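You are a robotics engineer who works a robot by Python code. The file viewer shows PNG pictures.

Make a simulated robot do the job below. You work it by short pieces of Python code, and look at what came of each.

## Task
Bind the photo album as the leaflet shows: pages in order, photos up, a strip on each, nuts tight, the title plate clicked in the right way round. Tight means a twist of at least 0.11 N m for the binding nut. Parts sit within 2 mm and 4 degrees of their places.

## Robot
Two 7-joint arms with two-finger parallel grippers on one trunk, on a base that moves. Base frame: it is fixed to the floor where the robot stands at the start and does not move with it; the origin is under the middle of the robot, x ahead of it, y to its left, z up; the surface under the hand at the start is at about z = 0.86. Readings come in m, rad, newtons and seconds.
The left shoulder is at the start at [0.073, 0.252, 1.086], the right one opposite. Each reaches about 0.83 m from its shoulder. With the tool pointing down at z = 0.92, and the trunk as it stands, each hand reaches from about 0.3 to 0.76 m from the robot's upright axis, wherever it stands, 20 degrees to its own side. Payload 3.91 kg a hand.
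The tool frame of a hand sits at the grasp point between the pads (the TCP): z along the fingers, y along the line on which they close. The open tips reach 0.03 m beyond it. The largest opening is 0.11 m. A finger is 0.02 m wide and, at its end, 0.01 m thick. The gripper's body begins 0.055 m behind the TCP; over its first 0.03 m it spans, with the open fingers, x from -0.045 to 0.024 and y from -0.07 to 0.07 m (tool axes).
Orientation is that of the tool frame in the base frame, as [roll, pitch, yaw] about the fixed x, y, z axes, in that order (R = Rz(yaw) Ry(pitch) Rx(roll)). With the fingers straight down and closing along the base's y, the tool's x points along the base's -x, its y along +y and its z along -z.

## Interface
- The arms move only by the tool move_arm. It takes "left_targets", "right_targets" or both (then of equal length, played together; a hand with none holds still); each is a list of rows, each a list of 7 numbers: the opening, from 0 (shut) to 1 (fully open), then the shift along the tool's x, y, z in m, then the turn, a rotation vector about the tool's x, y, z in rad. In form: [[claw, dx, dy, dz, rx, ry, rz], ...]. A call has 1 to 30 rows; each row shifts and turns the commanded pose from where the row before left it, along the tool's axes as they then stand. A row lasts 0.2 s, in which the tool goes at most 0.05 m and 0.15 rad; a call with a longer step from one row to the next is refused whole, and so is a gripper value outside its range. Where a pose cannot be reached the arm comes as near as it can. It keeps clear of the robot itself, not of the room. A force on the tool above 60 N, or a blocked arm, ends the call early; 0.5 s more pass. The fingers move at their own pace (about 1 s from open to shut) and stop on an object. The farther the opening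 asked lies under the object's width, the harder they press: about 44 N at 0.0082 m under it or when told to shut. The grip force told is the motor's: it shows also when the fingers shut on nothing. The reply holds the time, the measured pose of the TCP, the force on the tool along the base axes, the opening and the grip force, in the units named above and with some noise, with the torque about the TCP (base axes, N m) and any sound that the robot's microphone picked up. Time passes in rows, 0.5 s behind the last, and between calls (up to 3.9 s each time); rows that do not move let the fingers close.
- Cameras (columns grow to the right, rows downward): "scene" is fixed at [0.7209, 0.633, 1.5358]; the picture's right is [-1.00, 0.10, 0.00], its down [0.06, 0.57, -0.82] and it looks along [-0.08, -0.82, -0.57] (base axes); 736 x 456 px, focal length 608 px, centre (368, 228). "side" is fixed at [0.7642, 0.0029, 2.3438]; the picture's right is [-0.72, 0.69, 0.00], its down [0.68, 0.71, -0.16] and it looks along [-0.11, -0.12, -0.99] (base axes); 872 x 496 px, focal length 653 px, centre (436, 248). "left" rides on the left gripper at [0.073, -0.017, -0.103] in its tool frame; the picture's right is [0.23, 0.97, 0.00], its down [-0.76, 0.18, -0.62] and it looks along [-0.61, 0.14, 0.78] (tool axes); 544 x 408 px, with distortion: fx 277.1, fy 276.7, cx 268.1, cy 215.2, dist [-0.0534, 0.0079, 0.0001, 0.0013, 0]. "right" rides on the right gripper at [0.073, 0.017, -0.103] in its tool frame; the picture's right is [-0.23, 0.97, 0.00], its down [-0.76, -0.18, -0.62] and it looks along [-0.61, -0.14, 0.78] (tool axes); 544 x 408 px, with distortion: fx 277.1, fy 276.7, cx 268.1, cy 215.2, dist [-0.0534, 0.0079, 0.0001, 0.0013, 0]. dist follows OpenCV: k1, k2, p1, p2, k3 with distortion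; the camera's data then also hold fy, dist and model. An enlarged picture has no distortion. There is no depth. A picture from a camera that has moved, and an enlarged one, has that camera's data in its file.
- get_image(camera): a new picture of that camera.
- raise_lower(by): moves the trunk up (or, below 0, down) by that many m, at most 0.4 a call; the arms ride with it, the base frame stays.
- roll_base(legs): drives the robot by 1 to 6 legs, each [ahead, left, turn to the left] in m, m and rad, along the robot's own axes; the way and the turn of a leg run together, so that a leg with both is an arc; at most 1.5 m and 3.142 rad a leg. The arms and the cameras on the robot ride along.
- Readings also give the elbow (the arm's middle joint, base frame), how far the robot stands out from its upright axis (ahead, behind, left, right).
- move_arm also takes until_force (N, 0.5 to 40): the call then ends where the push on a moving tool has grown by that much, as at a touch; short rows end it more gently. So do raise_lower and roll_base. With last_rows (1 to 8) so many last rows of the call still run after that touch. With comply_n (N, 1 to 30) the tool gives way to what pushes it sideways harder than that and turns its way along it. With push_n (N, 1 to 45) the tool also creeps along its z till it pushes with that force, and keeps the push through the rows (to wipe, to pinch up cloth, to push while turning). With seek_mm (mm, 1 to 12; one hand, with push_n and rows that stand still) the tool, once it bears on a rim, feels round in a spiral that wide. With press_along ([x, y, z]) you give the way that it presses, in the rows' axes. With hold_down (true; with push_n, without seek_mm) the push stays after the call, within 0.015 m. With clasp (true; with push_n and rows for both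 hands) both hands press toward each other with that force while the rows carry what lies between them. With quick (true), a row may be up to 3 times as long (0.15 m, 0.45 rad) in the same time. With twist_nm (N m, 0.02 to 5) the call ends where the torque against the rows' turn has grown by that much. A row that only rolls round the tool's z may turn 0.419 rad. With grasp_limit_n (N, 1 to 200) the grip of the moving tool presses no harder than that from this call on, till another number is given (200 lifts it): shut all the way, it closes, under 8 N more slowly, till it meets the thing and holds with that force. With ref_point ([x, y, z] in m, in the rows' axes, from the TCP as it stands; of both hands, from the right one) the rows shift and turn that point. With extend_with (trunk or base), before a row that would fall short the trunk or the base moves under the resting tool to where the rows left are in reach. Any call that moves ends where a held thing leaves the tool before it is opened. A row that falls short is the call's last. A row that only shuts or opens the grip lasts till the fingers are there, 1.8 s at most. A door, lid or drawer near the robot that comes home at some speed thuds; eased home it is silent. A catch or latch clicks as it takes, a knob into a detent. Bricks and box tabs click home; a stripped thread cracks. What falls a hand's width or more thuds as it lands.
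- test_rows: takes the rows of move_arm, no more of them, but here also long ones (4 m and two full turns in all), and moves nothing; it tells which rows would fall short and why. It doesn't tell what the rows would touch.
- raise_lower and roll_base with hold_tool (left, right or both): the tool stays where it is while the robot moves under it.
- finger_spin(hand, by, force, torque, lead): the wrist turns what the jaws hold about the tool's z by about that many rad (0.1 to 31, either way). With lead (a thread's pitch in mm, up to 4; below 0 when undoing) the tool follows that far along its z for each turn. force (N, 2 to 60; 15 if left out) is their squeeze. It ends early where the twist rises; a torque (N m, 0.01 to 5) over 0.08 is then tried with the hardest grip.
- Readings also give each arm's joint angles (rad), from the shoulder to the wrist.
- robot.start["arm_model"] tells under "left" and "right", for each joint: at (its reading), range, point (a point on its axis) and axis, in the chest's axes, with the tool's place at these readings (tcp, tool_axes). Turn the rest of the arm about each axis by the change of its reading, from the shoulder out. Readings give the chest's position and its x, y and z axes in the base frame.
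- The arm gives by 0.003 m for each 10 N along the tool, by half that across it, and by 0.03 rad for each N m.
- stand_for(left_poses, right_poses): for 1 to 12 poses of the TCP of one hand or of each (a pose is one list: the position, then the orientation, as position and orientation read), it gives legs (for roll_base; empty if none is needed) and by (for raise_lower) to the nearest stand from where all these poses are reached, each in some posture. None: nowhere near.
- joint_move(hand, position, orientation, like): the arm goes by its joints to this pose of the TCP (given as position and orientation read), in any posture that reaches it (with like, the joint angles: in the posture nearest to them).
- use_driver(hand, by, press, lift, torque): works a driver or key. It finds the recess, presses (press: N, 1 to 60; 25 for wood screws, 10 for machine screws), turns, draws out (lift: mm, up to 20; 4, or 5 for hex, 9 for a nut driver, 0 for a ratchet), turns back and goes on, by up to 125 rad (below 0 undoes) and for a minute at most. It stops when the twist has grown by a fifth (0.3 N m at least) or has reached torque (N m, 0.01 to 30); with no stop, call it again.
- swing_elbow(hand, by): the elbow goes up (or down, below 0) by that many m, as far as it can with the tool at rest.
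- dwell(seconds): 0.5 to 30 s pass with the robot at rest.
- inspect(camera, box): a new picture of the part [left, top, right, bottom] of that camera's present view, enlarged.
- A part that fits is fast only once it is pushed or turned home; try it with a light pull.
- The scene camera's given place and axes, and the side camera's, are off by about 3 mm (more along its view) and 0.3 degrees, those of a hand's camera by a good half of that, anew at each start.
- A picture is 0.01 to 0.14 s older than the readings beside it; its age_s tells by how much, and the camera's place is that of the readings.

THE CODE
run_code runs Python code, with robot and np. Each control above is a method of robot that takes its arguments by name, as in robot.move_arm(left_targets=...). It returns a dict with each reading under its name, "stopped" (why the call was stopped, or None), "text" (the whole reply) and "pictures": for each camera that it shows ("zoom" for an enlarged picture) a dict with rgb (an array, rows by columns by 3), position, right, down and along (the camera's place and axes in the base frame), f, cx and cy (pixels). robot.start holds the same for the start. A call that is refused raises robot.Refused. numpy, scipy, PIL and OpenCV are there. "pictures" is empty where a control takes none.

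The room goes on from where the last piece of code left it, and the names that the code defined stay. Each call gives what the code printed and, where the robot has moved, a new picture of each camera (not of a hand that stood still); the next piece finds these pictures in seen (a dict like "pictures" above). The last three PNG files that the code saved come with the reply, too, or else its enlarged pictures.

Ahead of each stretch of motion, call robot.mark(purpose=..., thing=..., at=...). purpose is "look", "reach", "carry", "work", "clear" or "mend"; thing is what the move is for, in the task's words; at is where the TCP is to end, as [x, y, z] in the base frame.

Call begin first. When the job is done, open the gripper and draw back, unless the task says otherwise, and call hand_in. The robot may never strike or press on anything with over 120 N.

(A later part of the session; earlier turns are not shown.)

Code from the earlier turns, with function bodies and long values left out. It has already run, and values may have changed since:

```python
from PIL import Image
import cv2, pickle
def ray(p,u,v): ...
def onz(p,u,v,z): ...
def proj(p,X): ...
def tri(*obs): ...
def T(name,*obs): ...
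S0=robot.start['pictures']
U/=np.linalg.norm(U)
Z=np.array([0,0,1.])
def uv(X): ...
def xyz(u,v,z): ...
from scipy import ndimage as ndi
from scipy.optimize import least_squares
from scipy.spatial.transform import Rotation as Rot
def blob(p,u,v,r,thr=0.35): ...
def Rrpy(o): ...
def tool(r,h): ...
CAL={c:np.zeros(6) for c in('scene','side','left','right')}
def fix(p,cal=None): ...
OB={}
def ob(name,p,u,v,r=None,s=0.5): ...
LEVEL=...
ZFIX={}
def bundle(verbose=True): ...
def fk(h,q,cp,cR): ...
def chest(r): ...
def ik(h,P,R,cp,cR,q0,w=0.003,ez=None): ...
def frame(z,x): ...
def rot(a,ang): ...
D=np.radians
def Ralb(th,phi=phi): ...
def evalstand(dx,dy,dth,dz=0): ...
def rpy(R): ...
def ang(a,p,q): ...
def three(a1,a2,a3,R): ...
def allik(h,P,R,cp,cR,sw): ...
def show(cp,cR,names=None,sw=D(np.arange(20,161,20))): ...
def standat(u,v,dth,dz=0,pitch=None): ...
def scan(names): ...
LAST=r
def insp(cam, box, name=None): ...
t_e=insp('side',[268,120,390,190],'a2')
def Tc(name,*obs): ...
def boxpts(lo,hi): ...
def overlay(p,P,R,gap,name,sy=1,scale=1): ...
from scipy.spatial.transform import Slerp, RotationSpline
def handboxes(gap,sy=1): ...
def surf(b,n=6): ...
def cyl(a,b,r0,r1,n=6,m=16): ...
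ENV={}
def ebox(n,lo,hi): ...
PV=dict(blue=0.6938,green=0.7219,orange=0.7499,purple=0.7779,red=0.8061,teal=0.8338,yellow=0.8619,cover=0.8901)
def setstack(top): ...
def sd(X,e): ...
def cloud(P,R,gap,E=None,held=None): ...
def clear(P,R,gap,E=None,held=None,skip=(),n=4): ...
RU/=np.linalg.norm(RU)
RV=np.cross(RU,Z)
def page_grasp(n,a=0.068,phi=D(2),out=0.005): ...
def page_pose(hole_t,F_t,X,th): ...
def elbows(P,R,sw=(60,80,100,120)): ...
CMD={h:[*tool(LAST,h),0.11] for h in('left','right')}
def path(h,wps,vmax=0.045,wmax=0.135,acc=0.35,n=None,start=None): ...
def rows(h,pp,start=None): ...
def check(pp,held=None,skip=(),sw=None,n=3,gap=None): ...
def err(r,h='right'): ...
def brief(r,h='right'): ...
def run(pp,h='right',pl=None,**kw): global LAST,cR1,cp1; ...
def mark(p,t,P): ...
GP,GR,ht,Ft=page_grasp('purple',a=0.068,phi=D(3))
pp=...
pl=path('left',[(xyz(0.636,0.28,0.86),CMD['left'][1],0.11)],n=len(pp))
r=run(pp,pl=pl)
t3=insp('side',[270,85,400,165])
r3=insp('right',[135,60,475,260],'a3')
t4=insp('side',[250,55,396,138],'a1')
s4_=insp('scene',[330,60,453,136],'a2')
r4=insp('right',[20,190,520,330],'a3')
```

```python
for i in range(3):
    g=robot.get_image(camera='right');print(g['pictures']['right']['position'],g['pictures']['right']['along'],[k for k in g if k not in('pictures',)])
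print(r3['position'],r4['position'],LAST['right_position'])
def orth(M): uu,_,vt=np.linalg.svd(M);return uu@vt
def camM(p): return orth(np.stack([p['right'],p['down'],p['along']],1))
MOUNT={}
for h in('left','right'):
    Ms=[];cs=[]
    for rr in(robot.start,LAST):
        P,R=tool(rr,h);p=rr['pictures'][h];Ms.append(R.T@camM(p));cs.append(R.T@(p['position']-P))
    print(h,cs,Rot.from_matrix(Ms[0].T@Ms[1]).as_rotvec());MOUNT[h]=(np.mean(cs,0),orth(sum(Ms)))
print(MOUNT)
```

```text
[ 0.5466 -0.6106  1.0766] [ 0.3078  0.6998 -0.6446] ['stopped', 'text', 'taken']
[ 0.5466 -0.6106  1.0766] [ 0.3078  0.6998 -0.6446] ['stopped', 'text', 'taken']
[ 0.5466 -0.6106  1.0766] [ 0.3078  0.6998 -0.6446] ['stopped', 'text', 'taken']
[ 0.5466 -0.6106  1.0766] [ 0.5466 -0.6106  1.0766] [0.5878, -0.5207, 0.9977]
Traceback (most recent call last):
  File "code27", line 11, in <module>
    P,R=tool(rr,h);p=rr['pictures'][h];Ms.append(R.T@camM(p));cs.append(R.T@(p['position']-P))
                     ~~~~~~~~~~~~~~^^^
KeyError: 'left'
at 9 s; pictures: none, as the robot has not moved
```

```python
print(LAST['pictures'].keys())
for h in('left','right'):
    P,R=tool(robot.start,h);p=robot.start['pictures'][h];MOUNT[h]=(R.T@(p['position']-P),R.T@camM(p))
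P,R=tool(LAST,'right');print(MOUNT['right'],R.T@(r4['position']-P),Rot.from_matrix(MOUNT['right'][1].T@R.T@camM(r4)).as_rotvec())
def toolof(p):
    c,M=MOUNT[p['cam']];R=camM(p)@M.T;return np.array(p['position'])-R@c,R
def hkey(p): return (p['cam'],)+tuple(np.round(p['position'],5))
TOB=[]  # (mark, picture, u, v, sigma, hand picture that gives the pose)
for n,a,b,c in[('k0',(60.5,259),(540.5,167),(490,228.5)),('k1',(138,247),(483.5,176.5),(437,217)),('k2',(358,214),(343.5,199),(309.5,190.5)),('k3',(464.5,198.5),(286,208),(259,180)),('led',(268,349),(384.5,125),(388,171.5))]:
    TOB+=[(n,r4,*a,1.0,r4),(n,t4,*b,0.7,r4),(n,s4_,*c,0.8,r4)]
for n,a in dict(blue=(29,221),green=(88,207),orange=(151,194),red=(279,167),teal=(350,152),yellow=(424,135),cover=(513,95)).items(): ob('top_'+n,r3,*a,s=1.2)
for n,a in dict(green=(617.5,158),orange=(526.5,173),purple=(435.5,188.3),red=(343.5,203.3),teal=(253,218.8),yellow=(161,233.8),cover=(59.5,224)).items(): ob('top_'+n,t_e,*a,s=0.8)
LEVEL.append(['top_'+n for n in('blue','green','orange','purple','red','teal','yellow')])
TP=np.array([.024,.022,.04,-.062,.025,.006,-.085])
def tpts(t): return {'k0':np.array([t[0],-t[2],t[3]]),'k1':np.array([t[0],-t[1],t[3]]),'k2':np.array([t[0],t[1],t[3]]),'k3':np.array([t[0],t[2],t[3]]),'led':t[4:7]}
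PERR={}
def bundle(verbose=True):
    global TP
    names=[n for n in OB if len(OB[n])>1]
    cams=['scene','side','left','right']
    X0=[tri(*[(fix(p),u,v) for p,u,v,s in OB[n]])[0] for n in names]
    pics={id(p):p for n in names for p,_,_,_ in OB[n]};pics.update({id(t[1]):t[1] for t in TOB});pics.update({id(t[5]):t[5] for t in TOB})
    hp={hkey(p):toolof(p) for p in pics.values() if p['cam'] in('left','right')};keys=sorted(hp)
    x0=np.concatenate([CAL[c] for c in cams]+[np.zeros(6*len(keys)),TP]+X0);k0=24+6*len(keys)
    MM={i:camM(p) for i,p in pics.items()}
    def res(x):
        cal={c:x[6*i:6*i+6] for i,c in enumerate(cams)};X=dict(zip(names,x[k0+7:].reshape(-1,3)));r=[]
        dR={c:Rot.from_rotvec(cal[c][3:]).as_matrix() for c in cams}
        HP={k:(hp[k][0]+x[24+6*j:27+6*j],Rot.from_rotvec(x[27+6*j:30+6*j]).as_matrix()@hp[k][1]) for j,k in enumerate(keys)}
        F={}
        for i,p in pics.items():
            c=p['cam']
            if c in MOUNT: P,R=HP[hkey(p)];o=P+R@MOUNT[c][0];M=R@MOUNT[c][1]
            else:o=p['position'];M=MM[i]
            F[i]=(o+M@cal[c][:3],M@dR[c])
        def pr(p,Y):
            o,M=F[id(p)];y=(Y-o)@M;return np.array([p['cx']+p['f']*y[0]/y[2],p['cy']+p['f']*y[1]/y[2]])
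        for n in names:
            for p,u,v,s in OB[n]: r+=list((pr(p,X[n])-[u,v])/s)
        tp=tpts(x[k0:k0+7])
        for n,p,u,v,s,hpic in TOB:
            P,R=HP[hkey(hpic)];r+=list((pr(p,P+R@tp[n])-[u,v])/s)
        for c in cams:
            k=1 if c in('scene','side') else 0.55
            r+=list(cal[c]/(k*np.array([.003,.003,.006,.004,.004,.004])))
        for j in range(len(keys)): r+=list(x[24+6*j:30+6*j]/np.array([.0003]*3+[.001]*3))
        for L in LEVEL:
            zz=np.array([X[n][2] for n in L if n in X]);r+=list((zz-zz.mean())/0.0001)
        for n in names:
            if n[-2:] in('_0','_2') and n[:-1]+'1' in X: r.append((np.linalg.norm(X[n]-X[n[:-1]+'1'])-0.046)/0.0001)
        for n,(z,s) in ZFIX.items(): r.append((X[n][2]-z)/s)
        return np.array(r)
    o=least_squares(res,x0,x_scale=0.001,loss='soft_l1',f_scale=2)
    for i,c in enumerate(cams): CAL[c]=o.x[6*i:6*i+6]
    TP=o.x[k0:k0+7];PT=dict(zip(names,o.x[k0+7:].reshape(-1,3)))
    for j,k in enumerate(keys):PERR[k]=o.x[24+6*j:30+6*j]
    C=np.linalg.inv(o.jac.T@o.jac);sd_=np.sqrt(np.diag(C))[k0+7:].reshape(-1,3)
    print('rms',np.sqrt(np.mean(o.fun**2)),np.abs(o.fun).max());print(CAL,TP)
    for n,s in zip(names,sd_):
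        if verbose and(n[-2:] not in('_0','_2')): print(n,uv(PT[n]),np.round(s*1000,1))
    return PT
PT=bundle();print(PERR)
```

```text
dict_keys([])
(array([ 0.0719,  0.0176, -0.1037]), array([[-0.2287, -0.7615, -0.6065],
       [ 0.9735, -0.1781, -0.1434],
       [ 0.0012, -0.6232,  0.782 ]])) [ 0.074   0.0166 -0.1013] [0.001  0.0037 0.0019]
rms 0.3929646295650592 2.1139604845825803
{'scene': array([-0.0019,  0.0024, -0.0024, -0.003 , -0.0009,  0.0015]), 'side': array([ 0.0003,  0.0025, -0.0061, -0.0009,  0.0023,  0.0011]), 'left': array([-0.0012,  0.0005, -0.003 , -0.0002, -0.0018, -0.0013]), 'right': array([ 0.0005,  0.0035, -0.002 ,  0.0004,  0.002 , -0.0018])} [ 0.0224  0.0253  0.0461 -0.0665  0.0235  0.0065 -0.0907]
s1_1 [0.0686 0.5933 0.8808] [0.6 0.4 0.7]
s2_1 [-0.023   0.5908  0.8808] [0.6 0.4 0.7]
s3_1 [-0.0605  0.5934  0.8808] [0.6 0.5 0.7]
s4_1 [-0.1035  0.5934  0.8808] [0.6 0.5 0.7]
br_1 [-0.1467  0.5934  0.8825] [0.6 0.5 0.7]
s5_1 [-0.1236  0.6912  0.8727] [0.6 0.5 0.8]
s6_1 [-0.2153  0.8487  0.8727] [0.6 0.7 0.8]
p0 [0.4881 0.6112 0.9117] [0.7 0.5 0.8]
p1 [0.4813 0.5659 0.9118] [0.7 0.5 0.8]
p2 [0.4745 0.5203 0.9118] [0.7 0.5 0.8]
pa0 [0.3015 0.6562 0.8668] [0.7 0.5 0.8]
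pa1 [0.2824 0.5327 0.8668] [0.7 0.5 0.8]
pa2 [0.4567 0.5063 0.8668] [0.8 0.5 0.8]
pa3 [0.4754 0.6297 0.8668] [0.8 0.5 0.8]
top_blue [-0.0372  0.6964  0.9952] [0.7 0.9 0.7]
top_green [-0.0376  0.7242  0.9952] [0.6 0.5 0.7]
top_orange [-0.0377  0.7522  0.9952] [0.6 0.5 0.7]
top_purple [-0.0377  0.7801  0.9952] [0.6 0.6 0.7]
top_red [-0.0378  0.8081  0.9952] [0.5 0.6 0.7]
top_teal [-0.0376  0.836   0.9951] [0.5 0.6 0.7]
top_yellow [-0.0377  0.8641  0.9952] [0.5 0.6 0.7]
top_cover [-0.0425  0.8922  1.0047] [0.5 0.6 0.8]
{('left', np.float64(0.6181), np.float64(0.2093), np.float64(1.3453)): array([ 0.    , -0.    ,  0.    , -0.0004, -0.0001,  0.    ]), ('right', np.float64(0.3344), np.float64(-0.1281), np.float64(1.2437)): array([ 0.0003, -0.0002,  0.    , -0.0006, -0.0011,  0.001 ]), ('right', np.float64(0.5466), np.float64(-0.6106), np.float64(1.0766)): array([-0.0001, -0.    ,  0.    ,  0.0001, -0.0003,  0.0004]), ('right', np.float64(0.56), np.float64(-0.1244), np.float64(1.383)): array([-0.0002,  0.0003, -0.0001,  0.0011,  0.0008, -0.0011])}
at 9 s; pictures: none, as the robot has not moved
```

```python
for i in range(3):
    r=robot.dwell(seconds=0.5);P,R=tool(r,'right');e,w=err(r)
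    g=robot.get_image(camera='right')['pictures']['right'];g['cam']='right'
    print(r['t'],np.round(uv(e)*1000,1),np.round(uv(w),4),'cam',g['position'],g['along'],R.T@(g['position']-P),Rot.from_matrix(MOUNT['right'][1].T@R.T@camM(g)).as_rotvec(),r['right_joint angles'],r['chest position'],r['right_wrist_force'])
```

```text
9.7 [-1.   1.3  1.8] [ 0.0007  0.0036 -0.0003] cam [ 0.5467 -0.6106  1.0768] [ 0.3078  0.6994 -0.645 ] [ 0.0742  0.0167 -0.1011] [-0.0006  0.0031  0.0014] [1.227, 1.349, -1.665, 1.061, 0.255, 1.461, -2.19] [0.2488, 0.051, 1.2412] [0.6, 1.1, -0.3]
10.2 [-1.1  1.3  1.8] [ 0.0007  0.0036 -0.0003] cam [ 0.5467 -0.6107  1.0768] [ 0.3079  0.6994 -0.645 ] [ 0.0742  0.0167 -0.1011] [-0.0006  0.0032  0.0015] [1.227, 1.349, -1.665, 1.061, 0.255, 1.461, -2.19] [0.2488, 0.051, 1.2412] [-0.5, -0.1, -0.4]
10.7 [-1.2  1.2  1.8] [ 0.0007  0.0036 -0.0013] cam [ 0.5467 -0.6107  1.0768] [ 0.3079  0.6994 -0.645 ] [ 0.0742  0.0168 -0.101 ] [-0.0009  0.0024  0.0009] [1.227, 1.349, -1.665, 1.061, 0.255, 1.461, -2.19] [0.2488, 0.051, 1.2412] [-0.4, -0.9, -0.9]
at 11 s; pictures: scene, side
```

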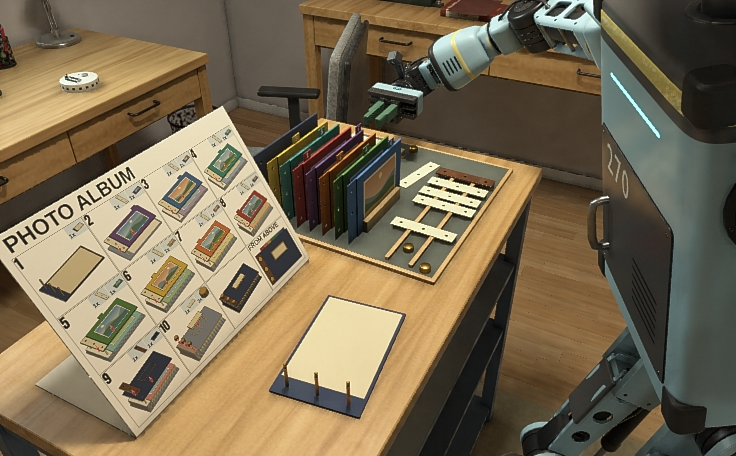

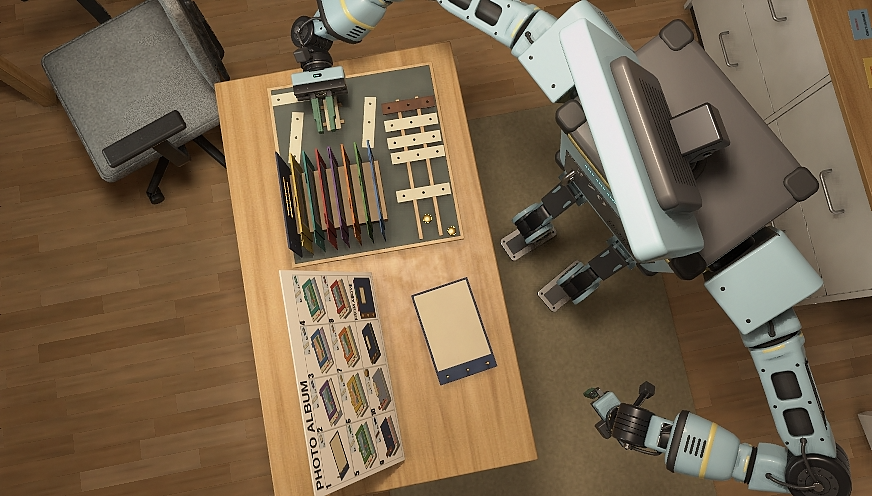

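```python
print(MOUNT['left'][0])
MOUNT['right']=(np.array([.073,.017,-.1027]),MOUNT['right'][1]);MOUNT['left']=(np.array([.073,-.017,-.1027]),MOUNT['left'][1])
PT=bundle()
def true_tool(h='right'):
    g=robot.get_image(camera=h)['pictures'][h];g['cam']=h;return toolof(g)
Pt,Rt=true_tool();print('true-cmd',uv(Pt-CMD['right'][0]),uv(Rot.from_matrix(Rt@CMD['right'][1].T).as_rotvec()))
overlay(t4,Pt,Rt,0.0159,'a1.png');overlay(s4_,Pt,Rt,0.0159,'a2.png');overlay(r3,Pt,Rt,0.0159,'a3.png')
```

```text
[ 0.0709 -0.0171 -0.1044]
rms 0.4006758249023312 2.115088941574118
{'scene': array([-0.0026,  0.0034, -0.0025, -0.003 , -0.0011,  0.0015]), 'side': array([ 0.    ,  0.0031, -0.0056, -0.0013,  0.0022,  0.001 ]), 'left': array([-0.0009,  0.0006, -0.002 , -0.0004, -0.0015, -0.0013]), 'right': array([ 0.0013,  0.0035, -0.0009,  0.0004,  0.0021, -0.0019])} [ 0.0227  0.0253  0.0461 -0.0646  0.0237  0.0065 -0.0888]
s1_1 [0.0696 0.5938 0.8799] [0.6 0.4 0.7]
s2_1 [-0.0221  0.5913  0.8799] [0.6 0.5 0.7]
s3_1 [-0.0596  0.5939  0.8799] [0.6 0.5 0.7]
s4_1 [-0.1026  0.5939  0.8799] [0.6 0.5 0.7]
br_1 [-0.1458  0.594   0.8816] [0.6 0.5 0.7]
s5_1 [-0.1227  0.6917  0.8718] [0.6 0.5 0.8]
s6_1 [-0.2144  0.8492  0.8718] [0.6 0.7 0.8]
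p0 [0.4891 0.6117 0.9109] [0.7 0.5 0.8]
p1 [0.4823 0.5663 0.9109] [0.7 0.5 0.8]
p2 [0.4755 0.5208 0.9109] [0.7 0.5 0.8]
pa0 [0.3025 0.6567 0.8659] [0.7 0.5 0.8]
pa1 [0.2834 0.5332 0.8659] [0.7 0.5 0.8]
pa2 [0.4576 0.5067 0.8659] [0.8 0.5 0.8]
pa3 [0.4763 0.6302 0.8659] [0.8 0.5 0.8]
top_blue [-0.0364  0.6969  0.9943] [0.7 0.9 0.7]
top_green [-0.0368  0.7247  0.9943] [0.6 0.5 0.7]
top_orange [-0.0368  0.7528  0.9943] [0.6 0.5 0.7]
top_purple [-0.0368  0.7806  0.9942] [0.6 0.6 0.7]
top_red [-0.0369  0.8087  0.9942] [0.5 0.6 0.7]
top_teal [-0.0367  0.8365  0.9942] [0.5 0.6 0.7]
top_yellow [-0.0368  0.8647  0.9942] [0.5 0.6 0.7]
top_cover [-0.0416  0.8927  1.0038] [0.5 0.6 0.8]
true-cmd [0.0005 0.0014 0.0027] [-0.0003  0.0022 -0.0035]
at 11 s; pictures: a1.png, a2.png, a3.png
```

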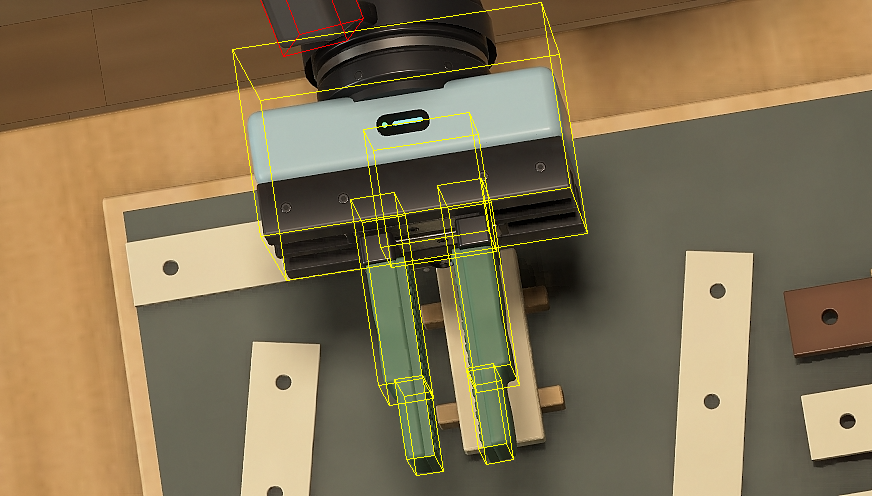

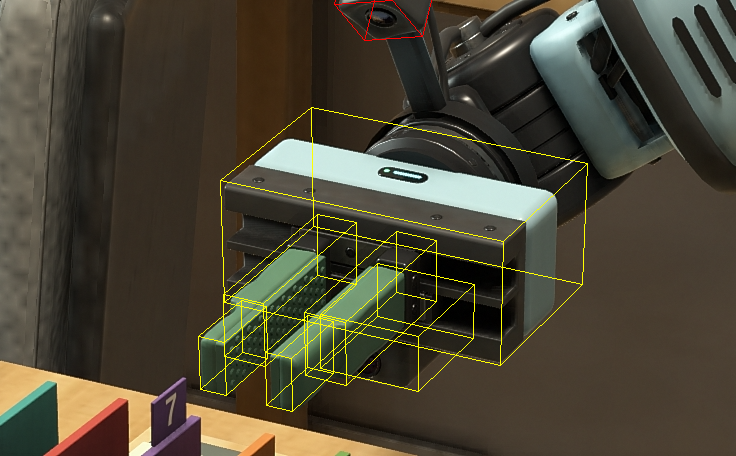

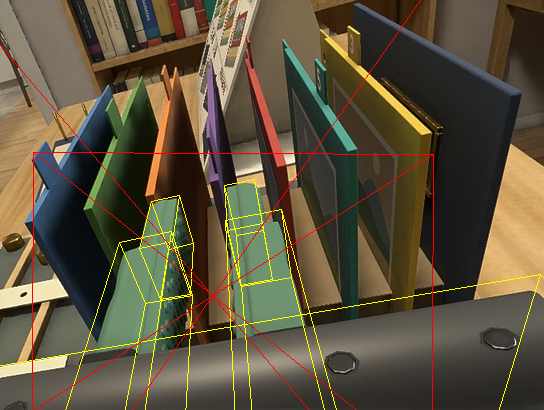

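```python
SH=xyz(0.0025,0.0026,0.0006)
for k in list(ENV): ENV[k]=(ENV[k][0]+SH,)+ENV[k][1:]
AV=PT['p0']-PT['p2'];AV[2]=0;AV/=np.linalg.norm(AV);AU=np.cross(Z,AV)
def page_grasp(n,a=0.068,phi=D(3),out=0.005):
    u0=-0.0445 if n=='cover' else -0.0393
    P=SH+xyz(u0,PV[n],0.868+a)-RU*out;R=frame(RU*np.cos(phi)-Z*np.sin(phi),Z)
    hole=SH+xyz(u0,PV[n],0.9355 if n=='cover' else 0.931)+RU*(0.152-u0)+RV*(0 if n=='cover' else 0.0015)
    return P,R,hole,np.stack([Z,RV,RU],1)
def sync(h='right',pr=True):
    P,R=true_tool(h)
    if pr:print('   true-cmd mm',np.round(uv(P-CMD[h][0])*1000,1),np.round(uv(Rot.from_matrix(R@CMD[h][1].T).as_rotvec()),4))
    CMD[h][0],CMD[h][1]=P,R;return P,R
def hold(g,n=1,h='right'): return [(CMD[h][0],CMD[h][1],g)]*n
sync()
GP,GR,hole,Fw=page_grasp('purple',out=0.004)
pp=path('right',[(GP-RU*0.036+Z*0.012,GR,0.015),(GP,GR,0.015)],vmax=0.02)
check(pp,sw=115,n=8)
mark('reach','purple page 7',GP)
r=run(pp);P,R=true_tool();print(uv(P-GP)*1000,uv(Rot.from_matrix(R@GR.T).as_rotvec()))
```

```text
true-cmd mm [0.5 1.4 2.7] [-0.0003  0.0022 -0.0035]
7 rows [(2.0, ('f2b', 'orange'), 6), (2.6, ('f1b', 'red'), 6), (4.5, ('f1', 'purple'), 4), (4.7, ('f1b', 'purple'), 6), (4.9, ('f2', 'purple'), 4), (5.2, ('f2b', 'purple'), 6), (7.5, ('f2', 'orange'), 4), (8.1, ('f1', 'red'), 4)]
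t 12.6 uvz [-0.0398  0.7782  0.935 ] err mm [ 1.  -2.3 -1.6] rot [-0.0023  0.0006  0.0025] F [0.7, -0.4, -0.8] T [-0.01, 0.02, -0.01] gap 0.0151 0.0 
   q [1.124, 1.19, -1.639, 1.011, 0.288, 1.372, -2.293] elbow [-0.251  0.541  1.141] chest z 1.2412 stopped None
   >> right joints allow a turn about the tool's z of: [5.411, -0.698]
[ 0.3383 -0.552  -1.6647] [-0.0034 -0.0003  0.0008]
at 13 s; pictures: scene, right, side
```

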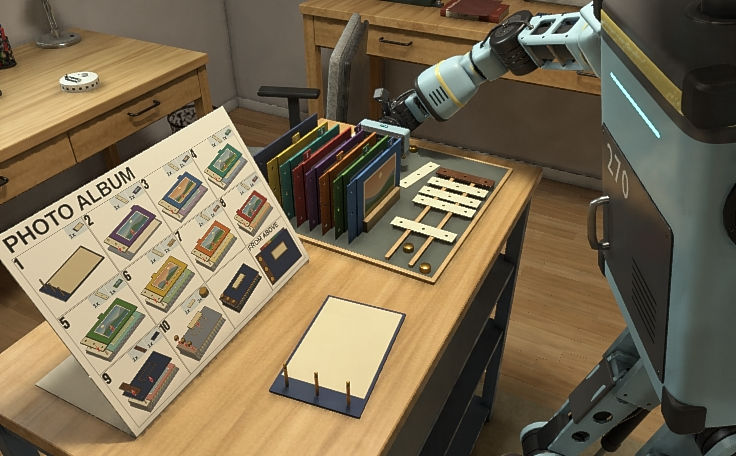

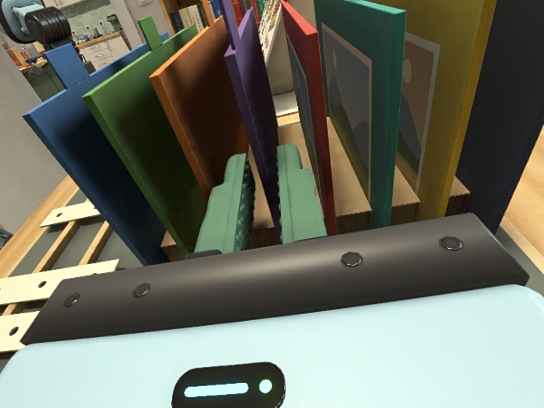

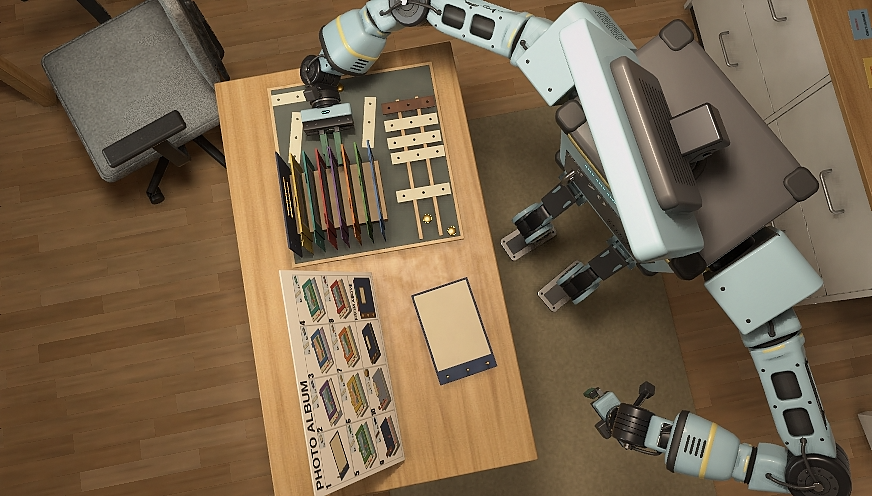

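```python
r=run(hold(0.0))
P,R=sync()
ht=R.T@(hole-P);ht[1]=0.0015;Ft=R.T@Fw;Ft=frame([Ft[0,2],0,Ft[2,2]],[1,0,0]);print(ht,Ft)
def heldbox(ht,Ft,cover=False):
    b=boxpts([-.067,-.003,-.1965],[.067,.003,.015]) if cover else boxpts([-.063,-.004,-.1913],[.075,.001,.013])
    return ht+b@Ft.T
HB=heldbox(ht,Ft)
def mid(Ra,Rb,t): return Slerp([0,1],Rot.from_matrix([Ra,Rb]))(t).as_matrix()
X=PT['p1']+Z*0.018;HP_,HR_=page_pose(ht,Ft,X,D(15))
wps=[(P+Z*0.05,R,0),(P+Z*0.152,R,0),(xyz(0.09,0.655,1.115),mid(R,HR_,0.45),0),(HP_+Z*0.085-U*0.012,mid(R,HR_,0.95),0),(HP_,HR_,0)]
pp=path('right',wps,vmax=0.04)
for sw in(90,115):check(pp,held=HB,skip=['purple',('held','rack'),('held','tray')]+[(f,m) for f in('f1','f2','f1b','f2b') for m in('orange','red')],sw=sw,n=9,gap=0.004)
print(robot.test_rows(right_targets=rows('right',pp))['text'])
```

```text
t 13.1 uvz [-0.0417  0.7793  0.9347] err mm [-0.9 -1.2 -1.9] rot [-0.0037  0.0007  0.0026] F [2.0, -1.5, 0.3] T [-0.08, -0.05, -0.04] gap 0.0031 44.6 
   q [1.124, 1.189, -1.639, 1.011, 0.288, 1.372, -2.293] elbow [-0.251  0.541  1.141] chest z 1.2412 stopped None
   >> right joints allow a turn about the tool's z of: [5.411, -0.698]
   true-cmd mm [ 0.4  0.1 -1.4] [-0.0049 -0.0002  0.0001]
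[0.0066 0.0015 0.1948] [[ 0.9986 -0.      0.0526]
 [ 0.      1.      0.    ]
 [-0.0526  0.      0.9986]]
20 rows [(13.3, ('cam', 'blue'), 19), (17.1, ('held', 'posts'), 19), (17.1, ('held', 'rimL'), 0), (21.2, ('held', 'table'), 0), (22.2, ('held', 'red'), 0), (22.3, ('held', 'orange'), 0), (23.6, ('drv', 'plate'), 0), (24.1, ('wrist', 'blue'), 18), (25.3, ('cam', 'green'), 18)]
20 rows [(13.3, ('cam', 'blue'), 19), (17.1, ('held', 'posts'), 19), (17.1, ('held', 'rimL'), 0), (19.8, ('wrist', 'blue'), 19), (21.2, ('held', 'table'), 0), (22.2, ('held', 'red'), 0), (22.3, ('held', 'orange'), 0), (23.6, ('drv', 'plate'), 0), (25.3, ('cam', 'green'), 18)]
every row is in reach
at 13 s; pictures: scene, right, side
```

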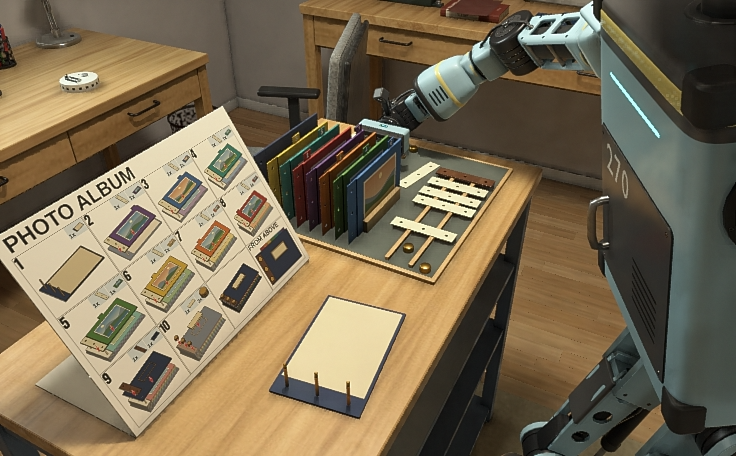

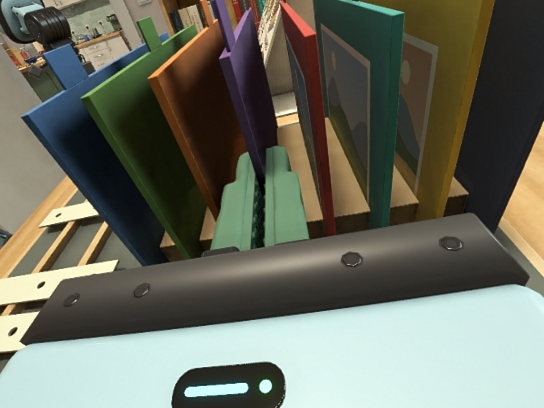

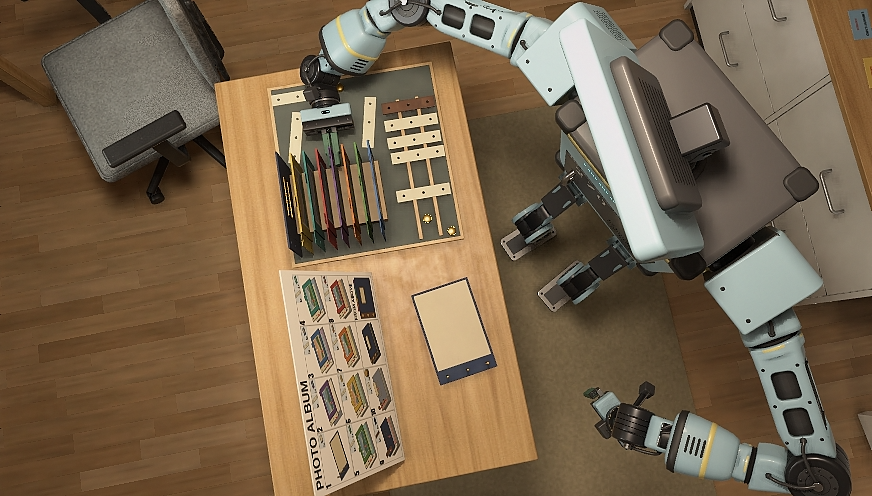

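```python
mark('carry','purple page 7',HP_)
r=run(pp);P,R=sync()
def around(cam,X,w,name=None):
    p0=dict(S0[cam]) if cam in('scene','side') else robot.get_image(camera=cam)['pictures'][cam]
    p0['cam']=cam;c=proj(fix(p0),X);H_,W_=p0['rgb'].shape[:2];h_=w*H_/W_
    x0=min(max(c[0]-w/2,0),W_-w);y0=min(max(c[1]-h_/2,0),H_-h_)
    return insp(cam,[x0,y0,x0+w,y0+h_],name)
za=around('side',PT['p1'],146,'a1');zb=around('scene',PT['p1']+Z*0.005,123,'a2')
```

```text
t 17.6 uvz [0.2961 0.5957 0.9793] err mm [-0.9 -2.  -1.5] rot [0.002  0.0029 0.0068] F [0.5, 0.3, -1.0] T [-0.04, -0.02, 0.02] gap 0.0031 44.2 
   q [1.304, 0.925, -1.607, 1.92, -0.342, 0.251, -0.155] elbow [-0.173  0.59   1.129] chest z 1.2413 stopped None
   >> right joints allow a turn about the tool's z of: [4.538, -3.491]
   true-cmd mm [-0.8 -1.3 -0.3] [0.0006 0.0003 0.0063]
at 18 s; pictures: scene, right, side, a1.png, a2.png
```

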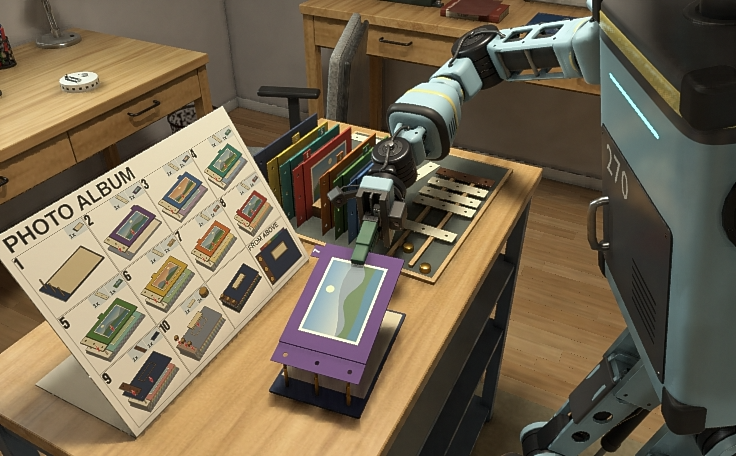

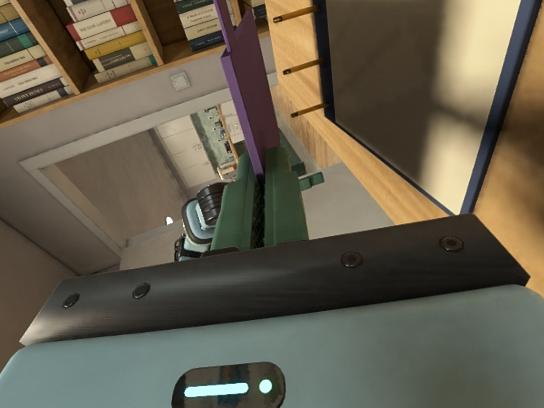

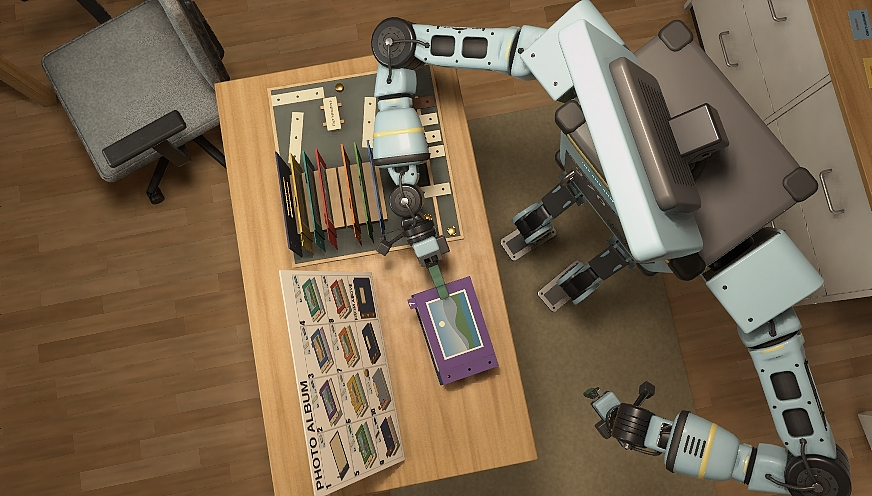

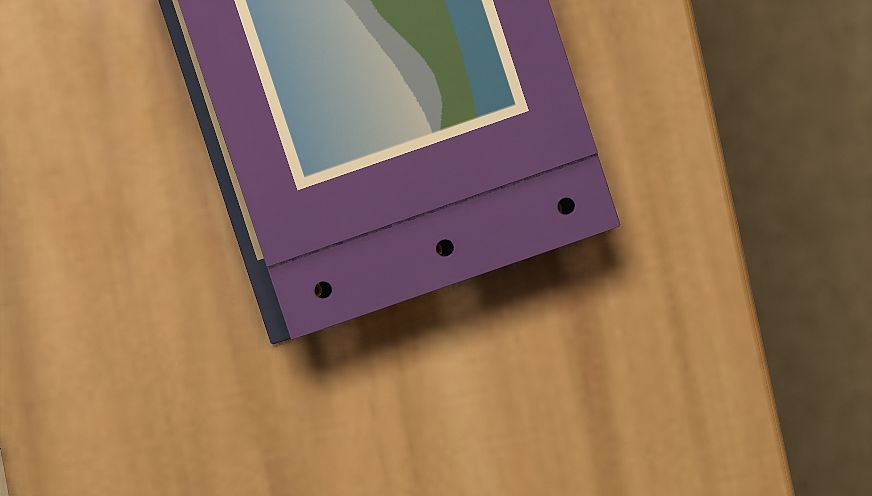

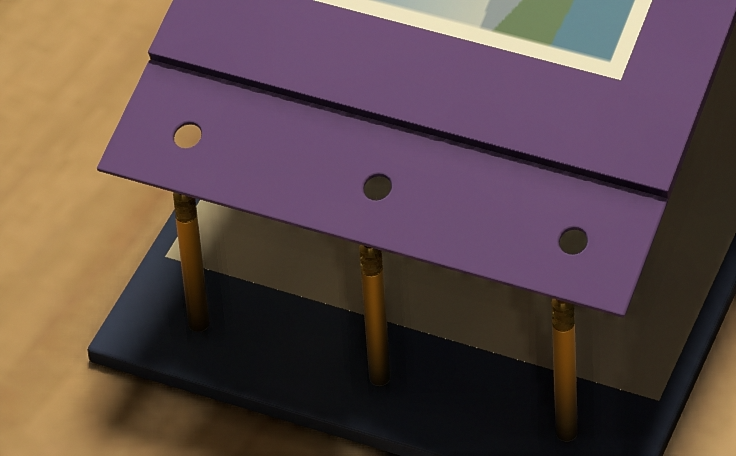

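```python
def findhole(p,X,F,rad=0.0033,win=0.0085,thr=None,dbg=None):
    # rectify the plane through X (axes F[:,0], F[:,1]) and fit the rim of the hole there
    q=fix(p);N=69;g=np.linspace(-win,win,N);st=g[1]-g[0]
    def patch(C):
        W=C+g[None,:,None]*F[:,0]+g[:,None,None]*F[:,1];w=proj(q,W.reshape(-1,3))-0.5
        return np.stack([ndi.map_coordinates(p['rgb'][...,k].astype(float),[w[:,1],w[:,0]],order=1,mode='nearest') for k in range(3)],-1).reshape(N,N,3)
    C=np.array(X,float);d=np.hypot(*np.meshgrid(g,g))
    im=patch(C);bg=np.median(im[d<win],0);dist=np.linalg.norm(im-bg,axis=2)
    t=thr or max(12,0.12*np.linalg.norm(bg))
    m=np.clip(dist/(2*t),0,1);k=(d<rad)*1.0/(d<rad).sum()-((d>rad*1.2)&(d<rad*1.6))*1.0/((d>rad*1.2)&(d<rad*1.6)).sum()
    sc=cv2.filter2D(m,-1,k,borderType=cv2.BORDER_REPLICATE);sc[d>win-rad*0.7]=-9;i,j=np.unravel_index(sc.argmax(),sc.shape);C=C+g[j]*F[:,0]+g[i]*F[:,1]
    for it in range(2):
        im=patch(C);bg=np.median(im[(d>rad*1.35)&(d<rad*1.7)],0);dist=np.linalg.norm(im-bg,axis=2)
        pts=[];rr=np.linspace(rad*1.45,rad*0.5,40)
        for a in np.linspace(0,2*np.pi,48,endpoint=False):
            pr=ndi.map_coordinates(dist,[rr*np.sin(a)/st+(N-1)/2,rr*np.cos(a)/st+(N-1)/2],order=1)
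            ii=np.nonzero(pr>t)[0]
            if not len(ii) or ii[0]==0:continue
            top=pr[ii[0]:ii[0]+9].max();lv=max(t,0.5*top);ii=np.nonzero(pr>=lv)[0][0]
            r_=rr[ii-1]+(rr[ii]-rr[ii-1])*(lv-pr[ii-1])/(pr[ii]-pr[ii-1]);pts.append((r_*np.cos(a),r_*np.sin(a)))
        if len(pts)<12:return None
        pts=np.array(pts);o=least_squares(lambda x:np.hypot(pts[:,0]-x[0],pts[:,1]-x[1])-x[2],[0,0,rad],loss='cauchy',f_scale=0.00015)
        C=C+o.x[0]*F[:,0]+o.x[1]*F[:,1]
    w=proj(q,C)
    if dbg is not None:dbg.append((p,C,F,o.x[2]))
    return w[0],w[1],o.x[2],float(np.median(np.abs(o.fun))),len(pts)
def sheet(dbg,name):
    T_=[]
    for p,C,F,r_ in dbg:
        q=fix(p);c=proj(q,C);s=np.linalg.norm(proj(q,C+F[:,0]*0.009)-c);k=75/s
        im=cv2.warpAffine(p['rgb'],np.array([[k,0,75-k*(c[0]-.5)],[0,k,75-k*(c[1]-.5)]]),(150,150),flags=cv2.INTER_CUBIC)
        an=np.linspace(0,2*np.pi,16,endpoint=False);w=(proj(q,C+r_*(np.outer(np.cos(an),F[:,0])+np.outer(np.sin(an),F[:,1])))-c)*k+75
        for x in w:cv2.circle(im,(int(round(x[0])),int(round(x[1]))),1,(0,255,255),-1)
        T_.append(im)
    Image.fromarray(np.hstack(T_)).save(name+'.png')
POST=np.array([tri(*[(fix(p),u,v) for p,u,v,s in OB[n] if p['cam'] in('scene','side')])[0] for n in('p0','p1','p2')]);print(np.array([uv(x) for x in POST]))
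def page_holes(ht,Ft,pics,P,R,up=0.00075,name='a3'):
    Fw=R@Ft;F=np.stack([Fw[:,0],Fw[:,2]],1);out=[];dbg=[]
    for k in(1,0,-1):
        X=P+R@ht+Fw[:,0]*0.046*k-Fw[:,1]*up;ob_=[]
        for p in pics:
            f=findhole(p,X,F,dbg=dbg)
            if f:ob_.append((fix(p),f[0],f[1]));print('    ',p['cam'],'d %.2f res %.2f n %d'%(f[2]*2000,f[3]*1000,f[4]),end='')
        Y,e=tri(*ob_);out.append(Y+Fw[:,1]*up);print('  vs model',np.round(uv(Y-X)*1000,1),'ray miss',np.round(e[0]*1000,2))
    sheet(dbg,name);return np.array(out)
Hs=page_holes(ht,Ft,[za,zb],P,R)
def inalb(d): return np.round(np.array([d@AU,d@AV,d@Z]).T*1000,2)
print(inalb(Hs-POST))
```

```text
[[0.4892 0.6117 0.9109]
 [0.4823 0.5664 0.9108]
 [0.4756 0.5207 0.911 ]]
     side d 6.17 res 0.03 n 48     scene d 6.55 res 0.04 n 48  vs model [ 0.2 -0.2  0.6] ray miss 0.06
     side d 6.25 res 0.04 n 48     scene d 6.47 res 0.03 n 48  vs model [ 0.2 -0.2  0.7] ray miss 0.05
     side d 6.15 res 0.03 n 48     scene d 6.47 res 0.03 n 48  vs model [ 0.2 -0.2  0.7] ray miss 0.05
[[-0.15 -2.71 18.38]
 [-0.35 -2.9  18.53]
 [-0.72 -2.79 18.36]]
at 18 s; pictures: a3.png
```

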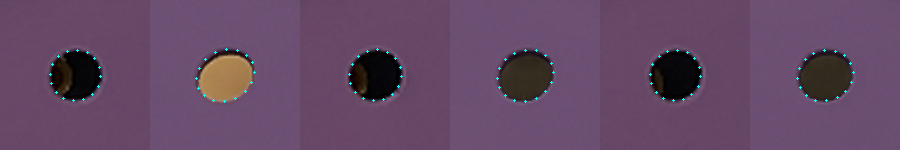

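```python
def upd(Hs,P,R,Ft):
    ht=R.T@(Hs.mean(0)-P);x=R.T@(Hs[0]-Hs[2]);x/=np.linalg.norm(x)
    z=Ft[:,2]-x*(x@Ft[:,2]);return ht,frame(z,x)
AV=POST[0]-POST[2];AV[2]=0;AV/=np.linalg.norm(AV);AU=np.cross(Z,AV);PM=POST.mean(0)
ht,Ft=upd(Hs,P,R,Ft)
TP_,TR_=page_pose(ht,Ft,PM+Z*0.004,D(15))
pp=path('right',[(TP_,TR_,0)],vmax=0.01)
mark('carry','purple page 7',TP_)
r=run(pp);P,R=sync()
za=around('side',PM,146,'a1');zb=around('scene',PM,123,'a2')
Hs=page_holes(ht,Ft,[za,zb],P,R);print(inalb(Hs-POST))
```

```text
t 18.6 uvz [0.2959 0.5968 0.9659] err mm [-1.  -1.  -0.2] rot [ 0.0047 -0.0006 -0.0003] F [-0.8, 0.7, -0.6] T [-0.06, 0.05, 0.02] gap 0.0031 43.8 
   q [1.258, 0.913, -1.585, 1.892, -0.344, 0.255, -0.183] elbow [-0.17   0.591  1.119] chest z 1.2413 stopped None
   >> right joints allow a turn about the tool's z of: [4.538, -3.491]
   true-cmd mm [-0.3 -0.4  0.5] [ 0.0007 -0.0007 -0.0011]
     side d 6.23 res 0.04 n 48     scene d 6.54 res 0.04 n 48  vs model [ 0.2  0.6 -0.2] ray miss 0.13
     side d 6.26 res 0.05 n 48     scene d 6.47 res 0.03 n 48  vs model [ 0.2  0.6 -0.2] ray miss 0.11
     side d 6.24 res 0.03 n 48     scene d 6.42 res 0.05 n 48  vs model [ 0.2  0.6 -0.2] ray miss 0.09
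[[-0.28  0.38  4.17]
 [-0.14  0.24  4.21]
 [-0.17  0.34  4.02]]
at 19 s; pictures: scene, right, side, a1.png, a2.png, a3.png
```

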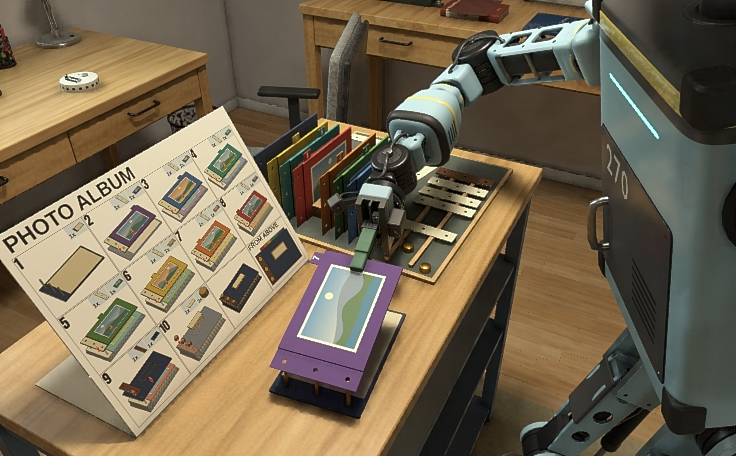

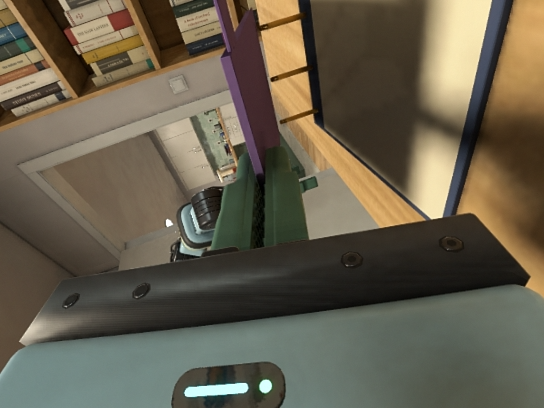

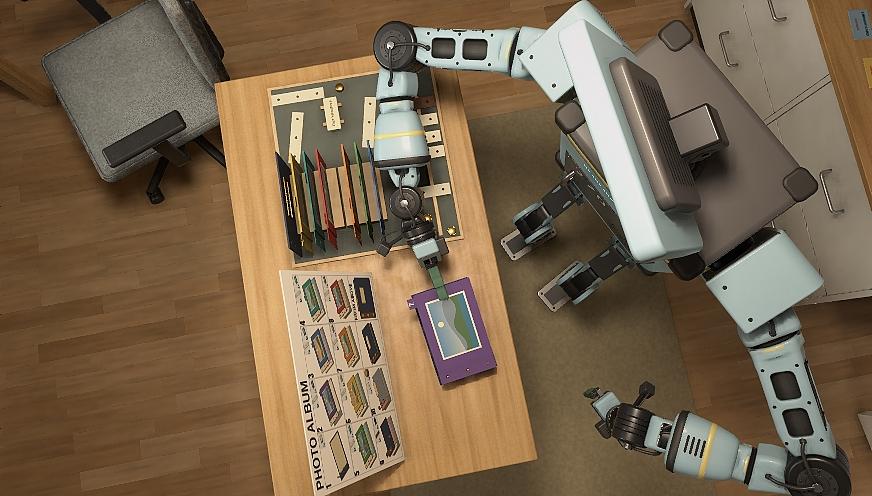

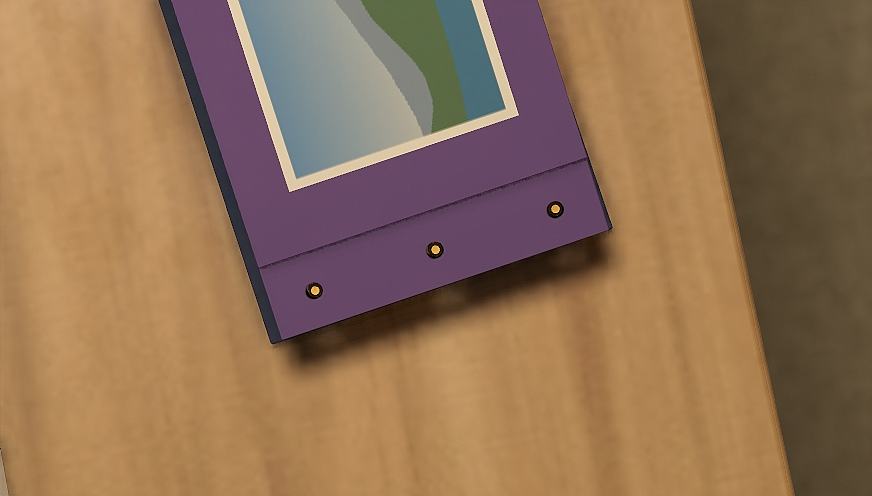

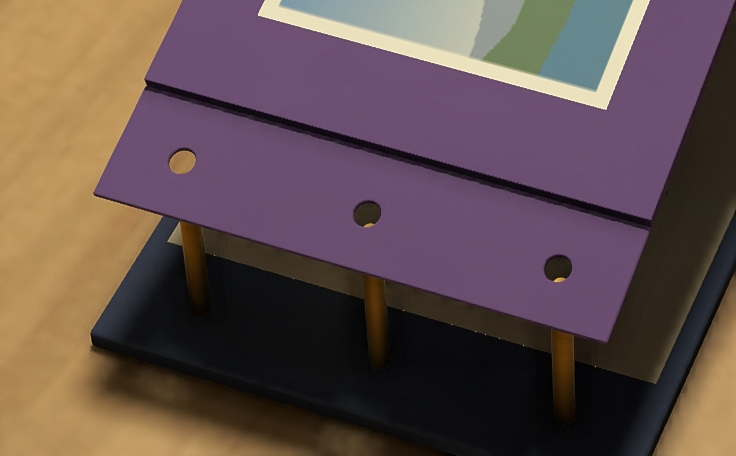

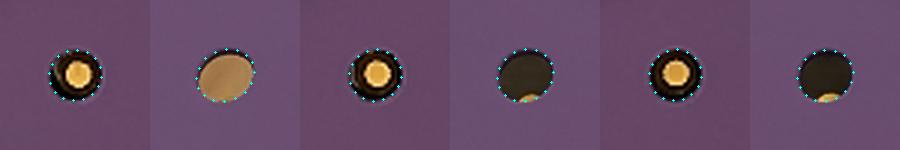

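```python
ht,Ft=upd(Hs,P,R,Ft)
X=PM.copy();X[2]=0.8735
T1=page_pose(ht,Ft,PM+Z*0.0005,D(15));T2=page_pose(ht,Ft,X,D(15))
pp=path('right',[(*T1,0),(*T2,0)],vmax=0.005,acc=0.6)
check(pp,skip=['purple'],sw=100,gap=0.004,n=5)
mark('carry','purple page 7',T2[0])
r=run(pp,until_force=5);P,R=sync()
za=around('side',PM,146,'a1');zb=around('scene',PM-Z*0.02,123,'a2')
```

```text
10 rows [(3.6, ('wrist', 'blue'), 8), (10.6, ('fore', 'blue'), 6), (13.0, ('cam', 'blue'), 0), (20.9, ('body', 'rails'), 9), (21.3, ('body', 'rimL'), 9)]
t 21.1 uvz [0.2942 0.597  0.9224] err mm [-2.5 -0.2 -2.5] rot [ 0.0025  0.0008 -0.0003] F [1.2, 0.5, -0.5] T [0.01, -0.01, -0.01] gap 0.0031 44.2 
   q [1.117, 0.866, -1.508, 1.791, -0.346, 0.307, -0.281] elbow [-0.164  0.58   1.09 ] chest z 1.2413 stopped None
   >> right joints allow a turn about the tool's z of: [4.538, -3.316]
   true-cmd mm [-0.1 -0.9 -2.2] [-0.      0.0001 -0.0022]
at 21 s; pictures: scene, right, side, a1.png, a2.png
```

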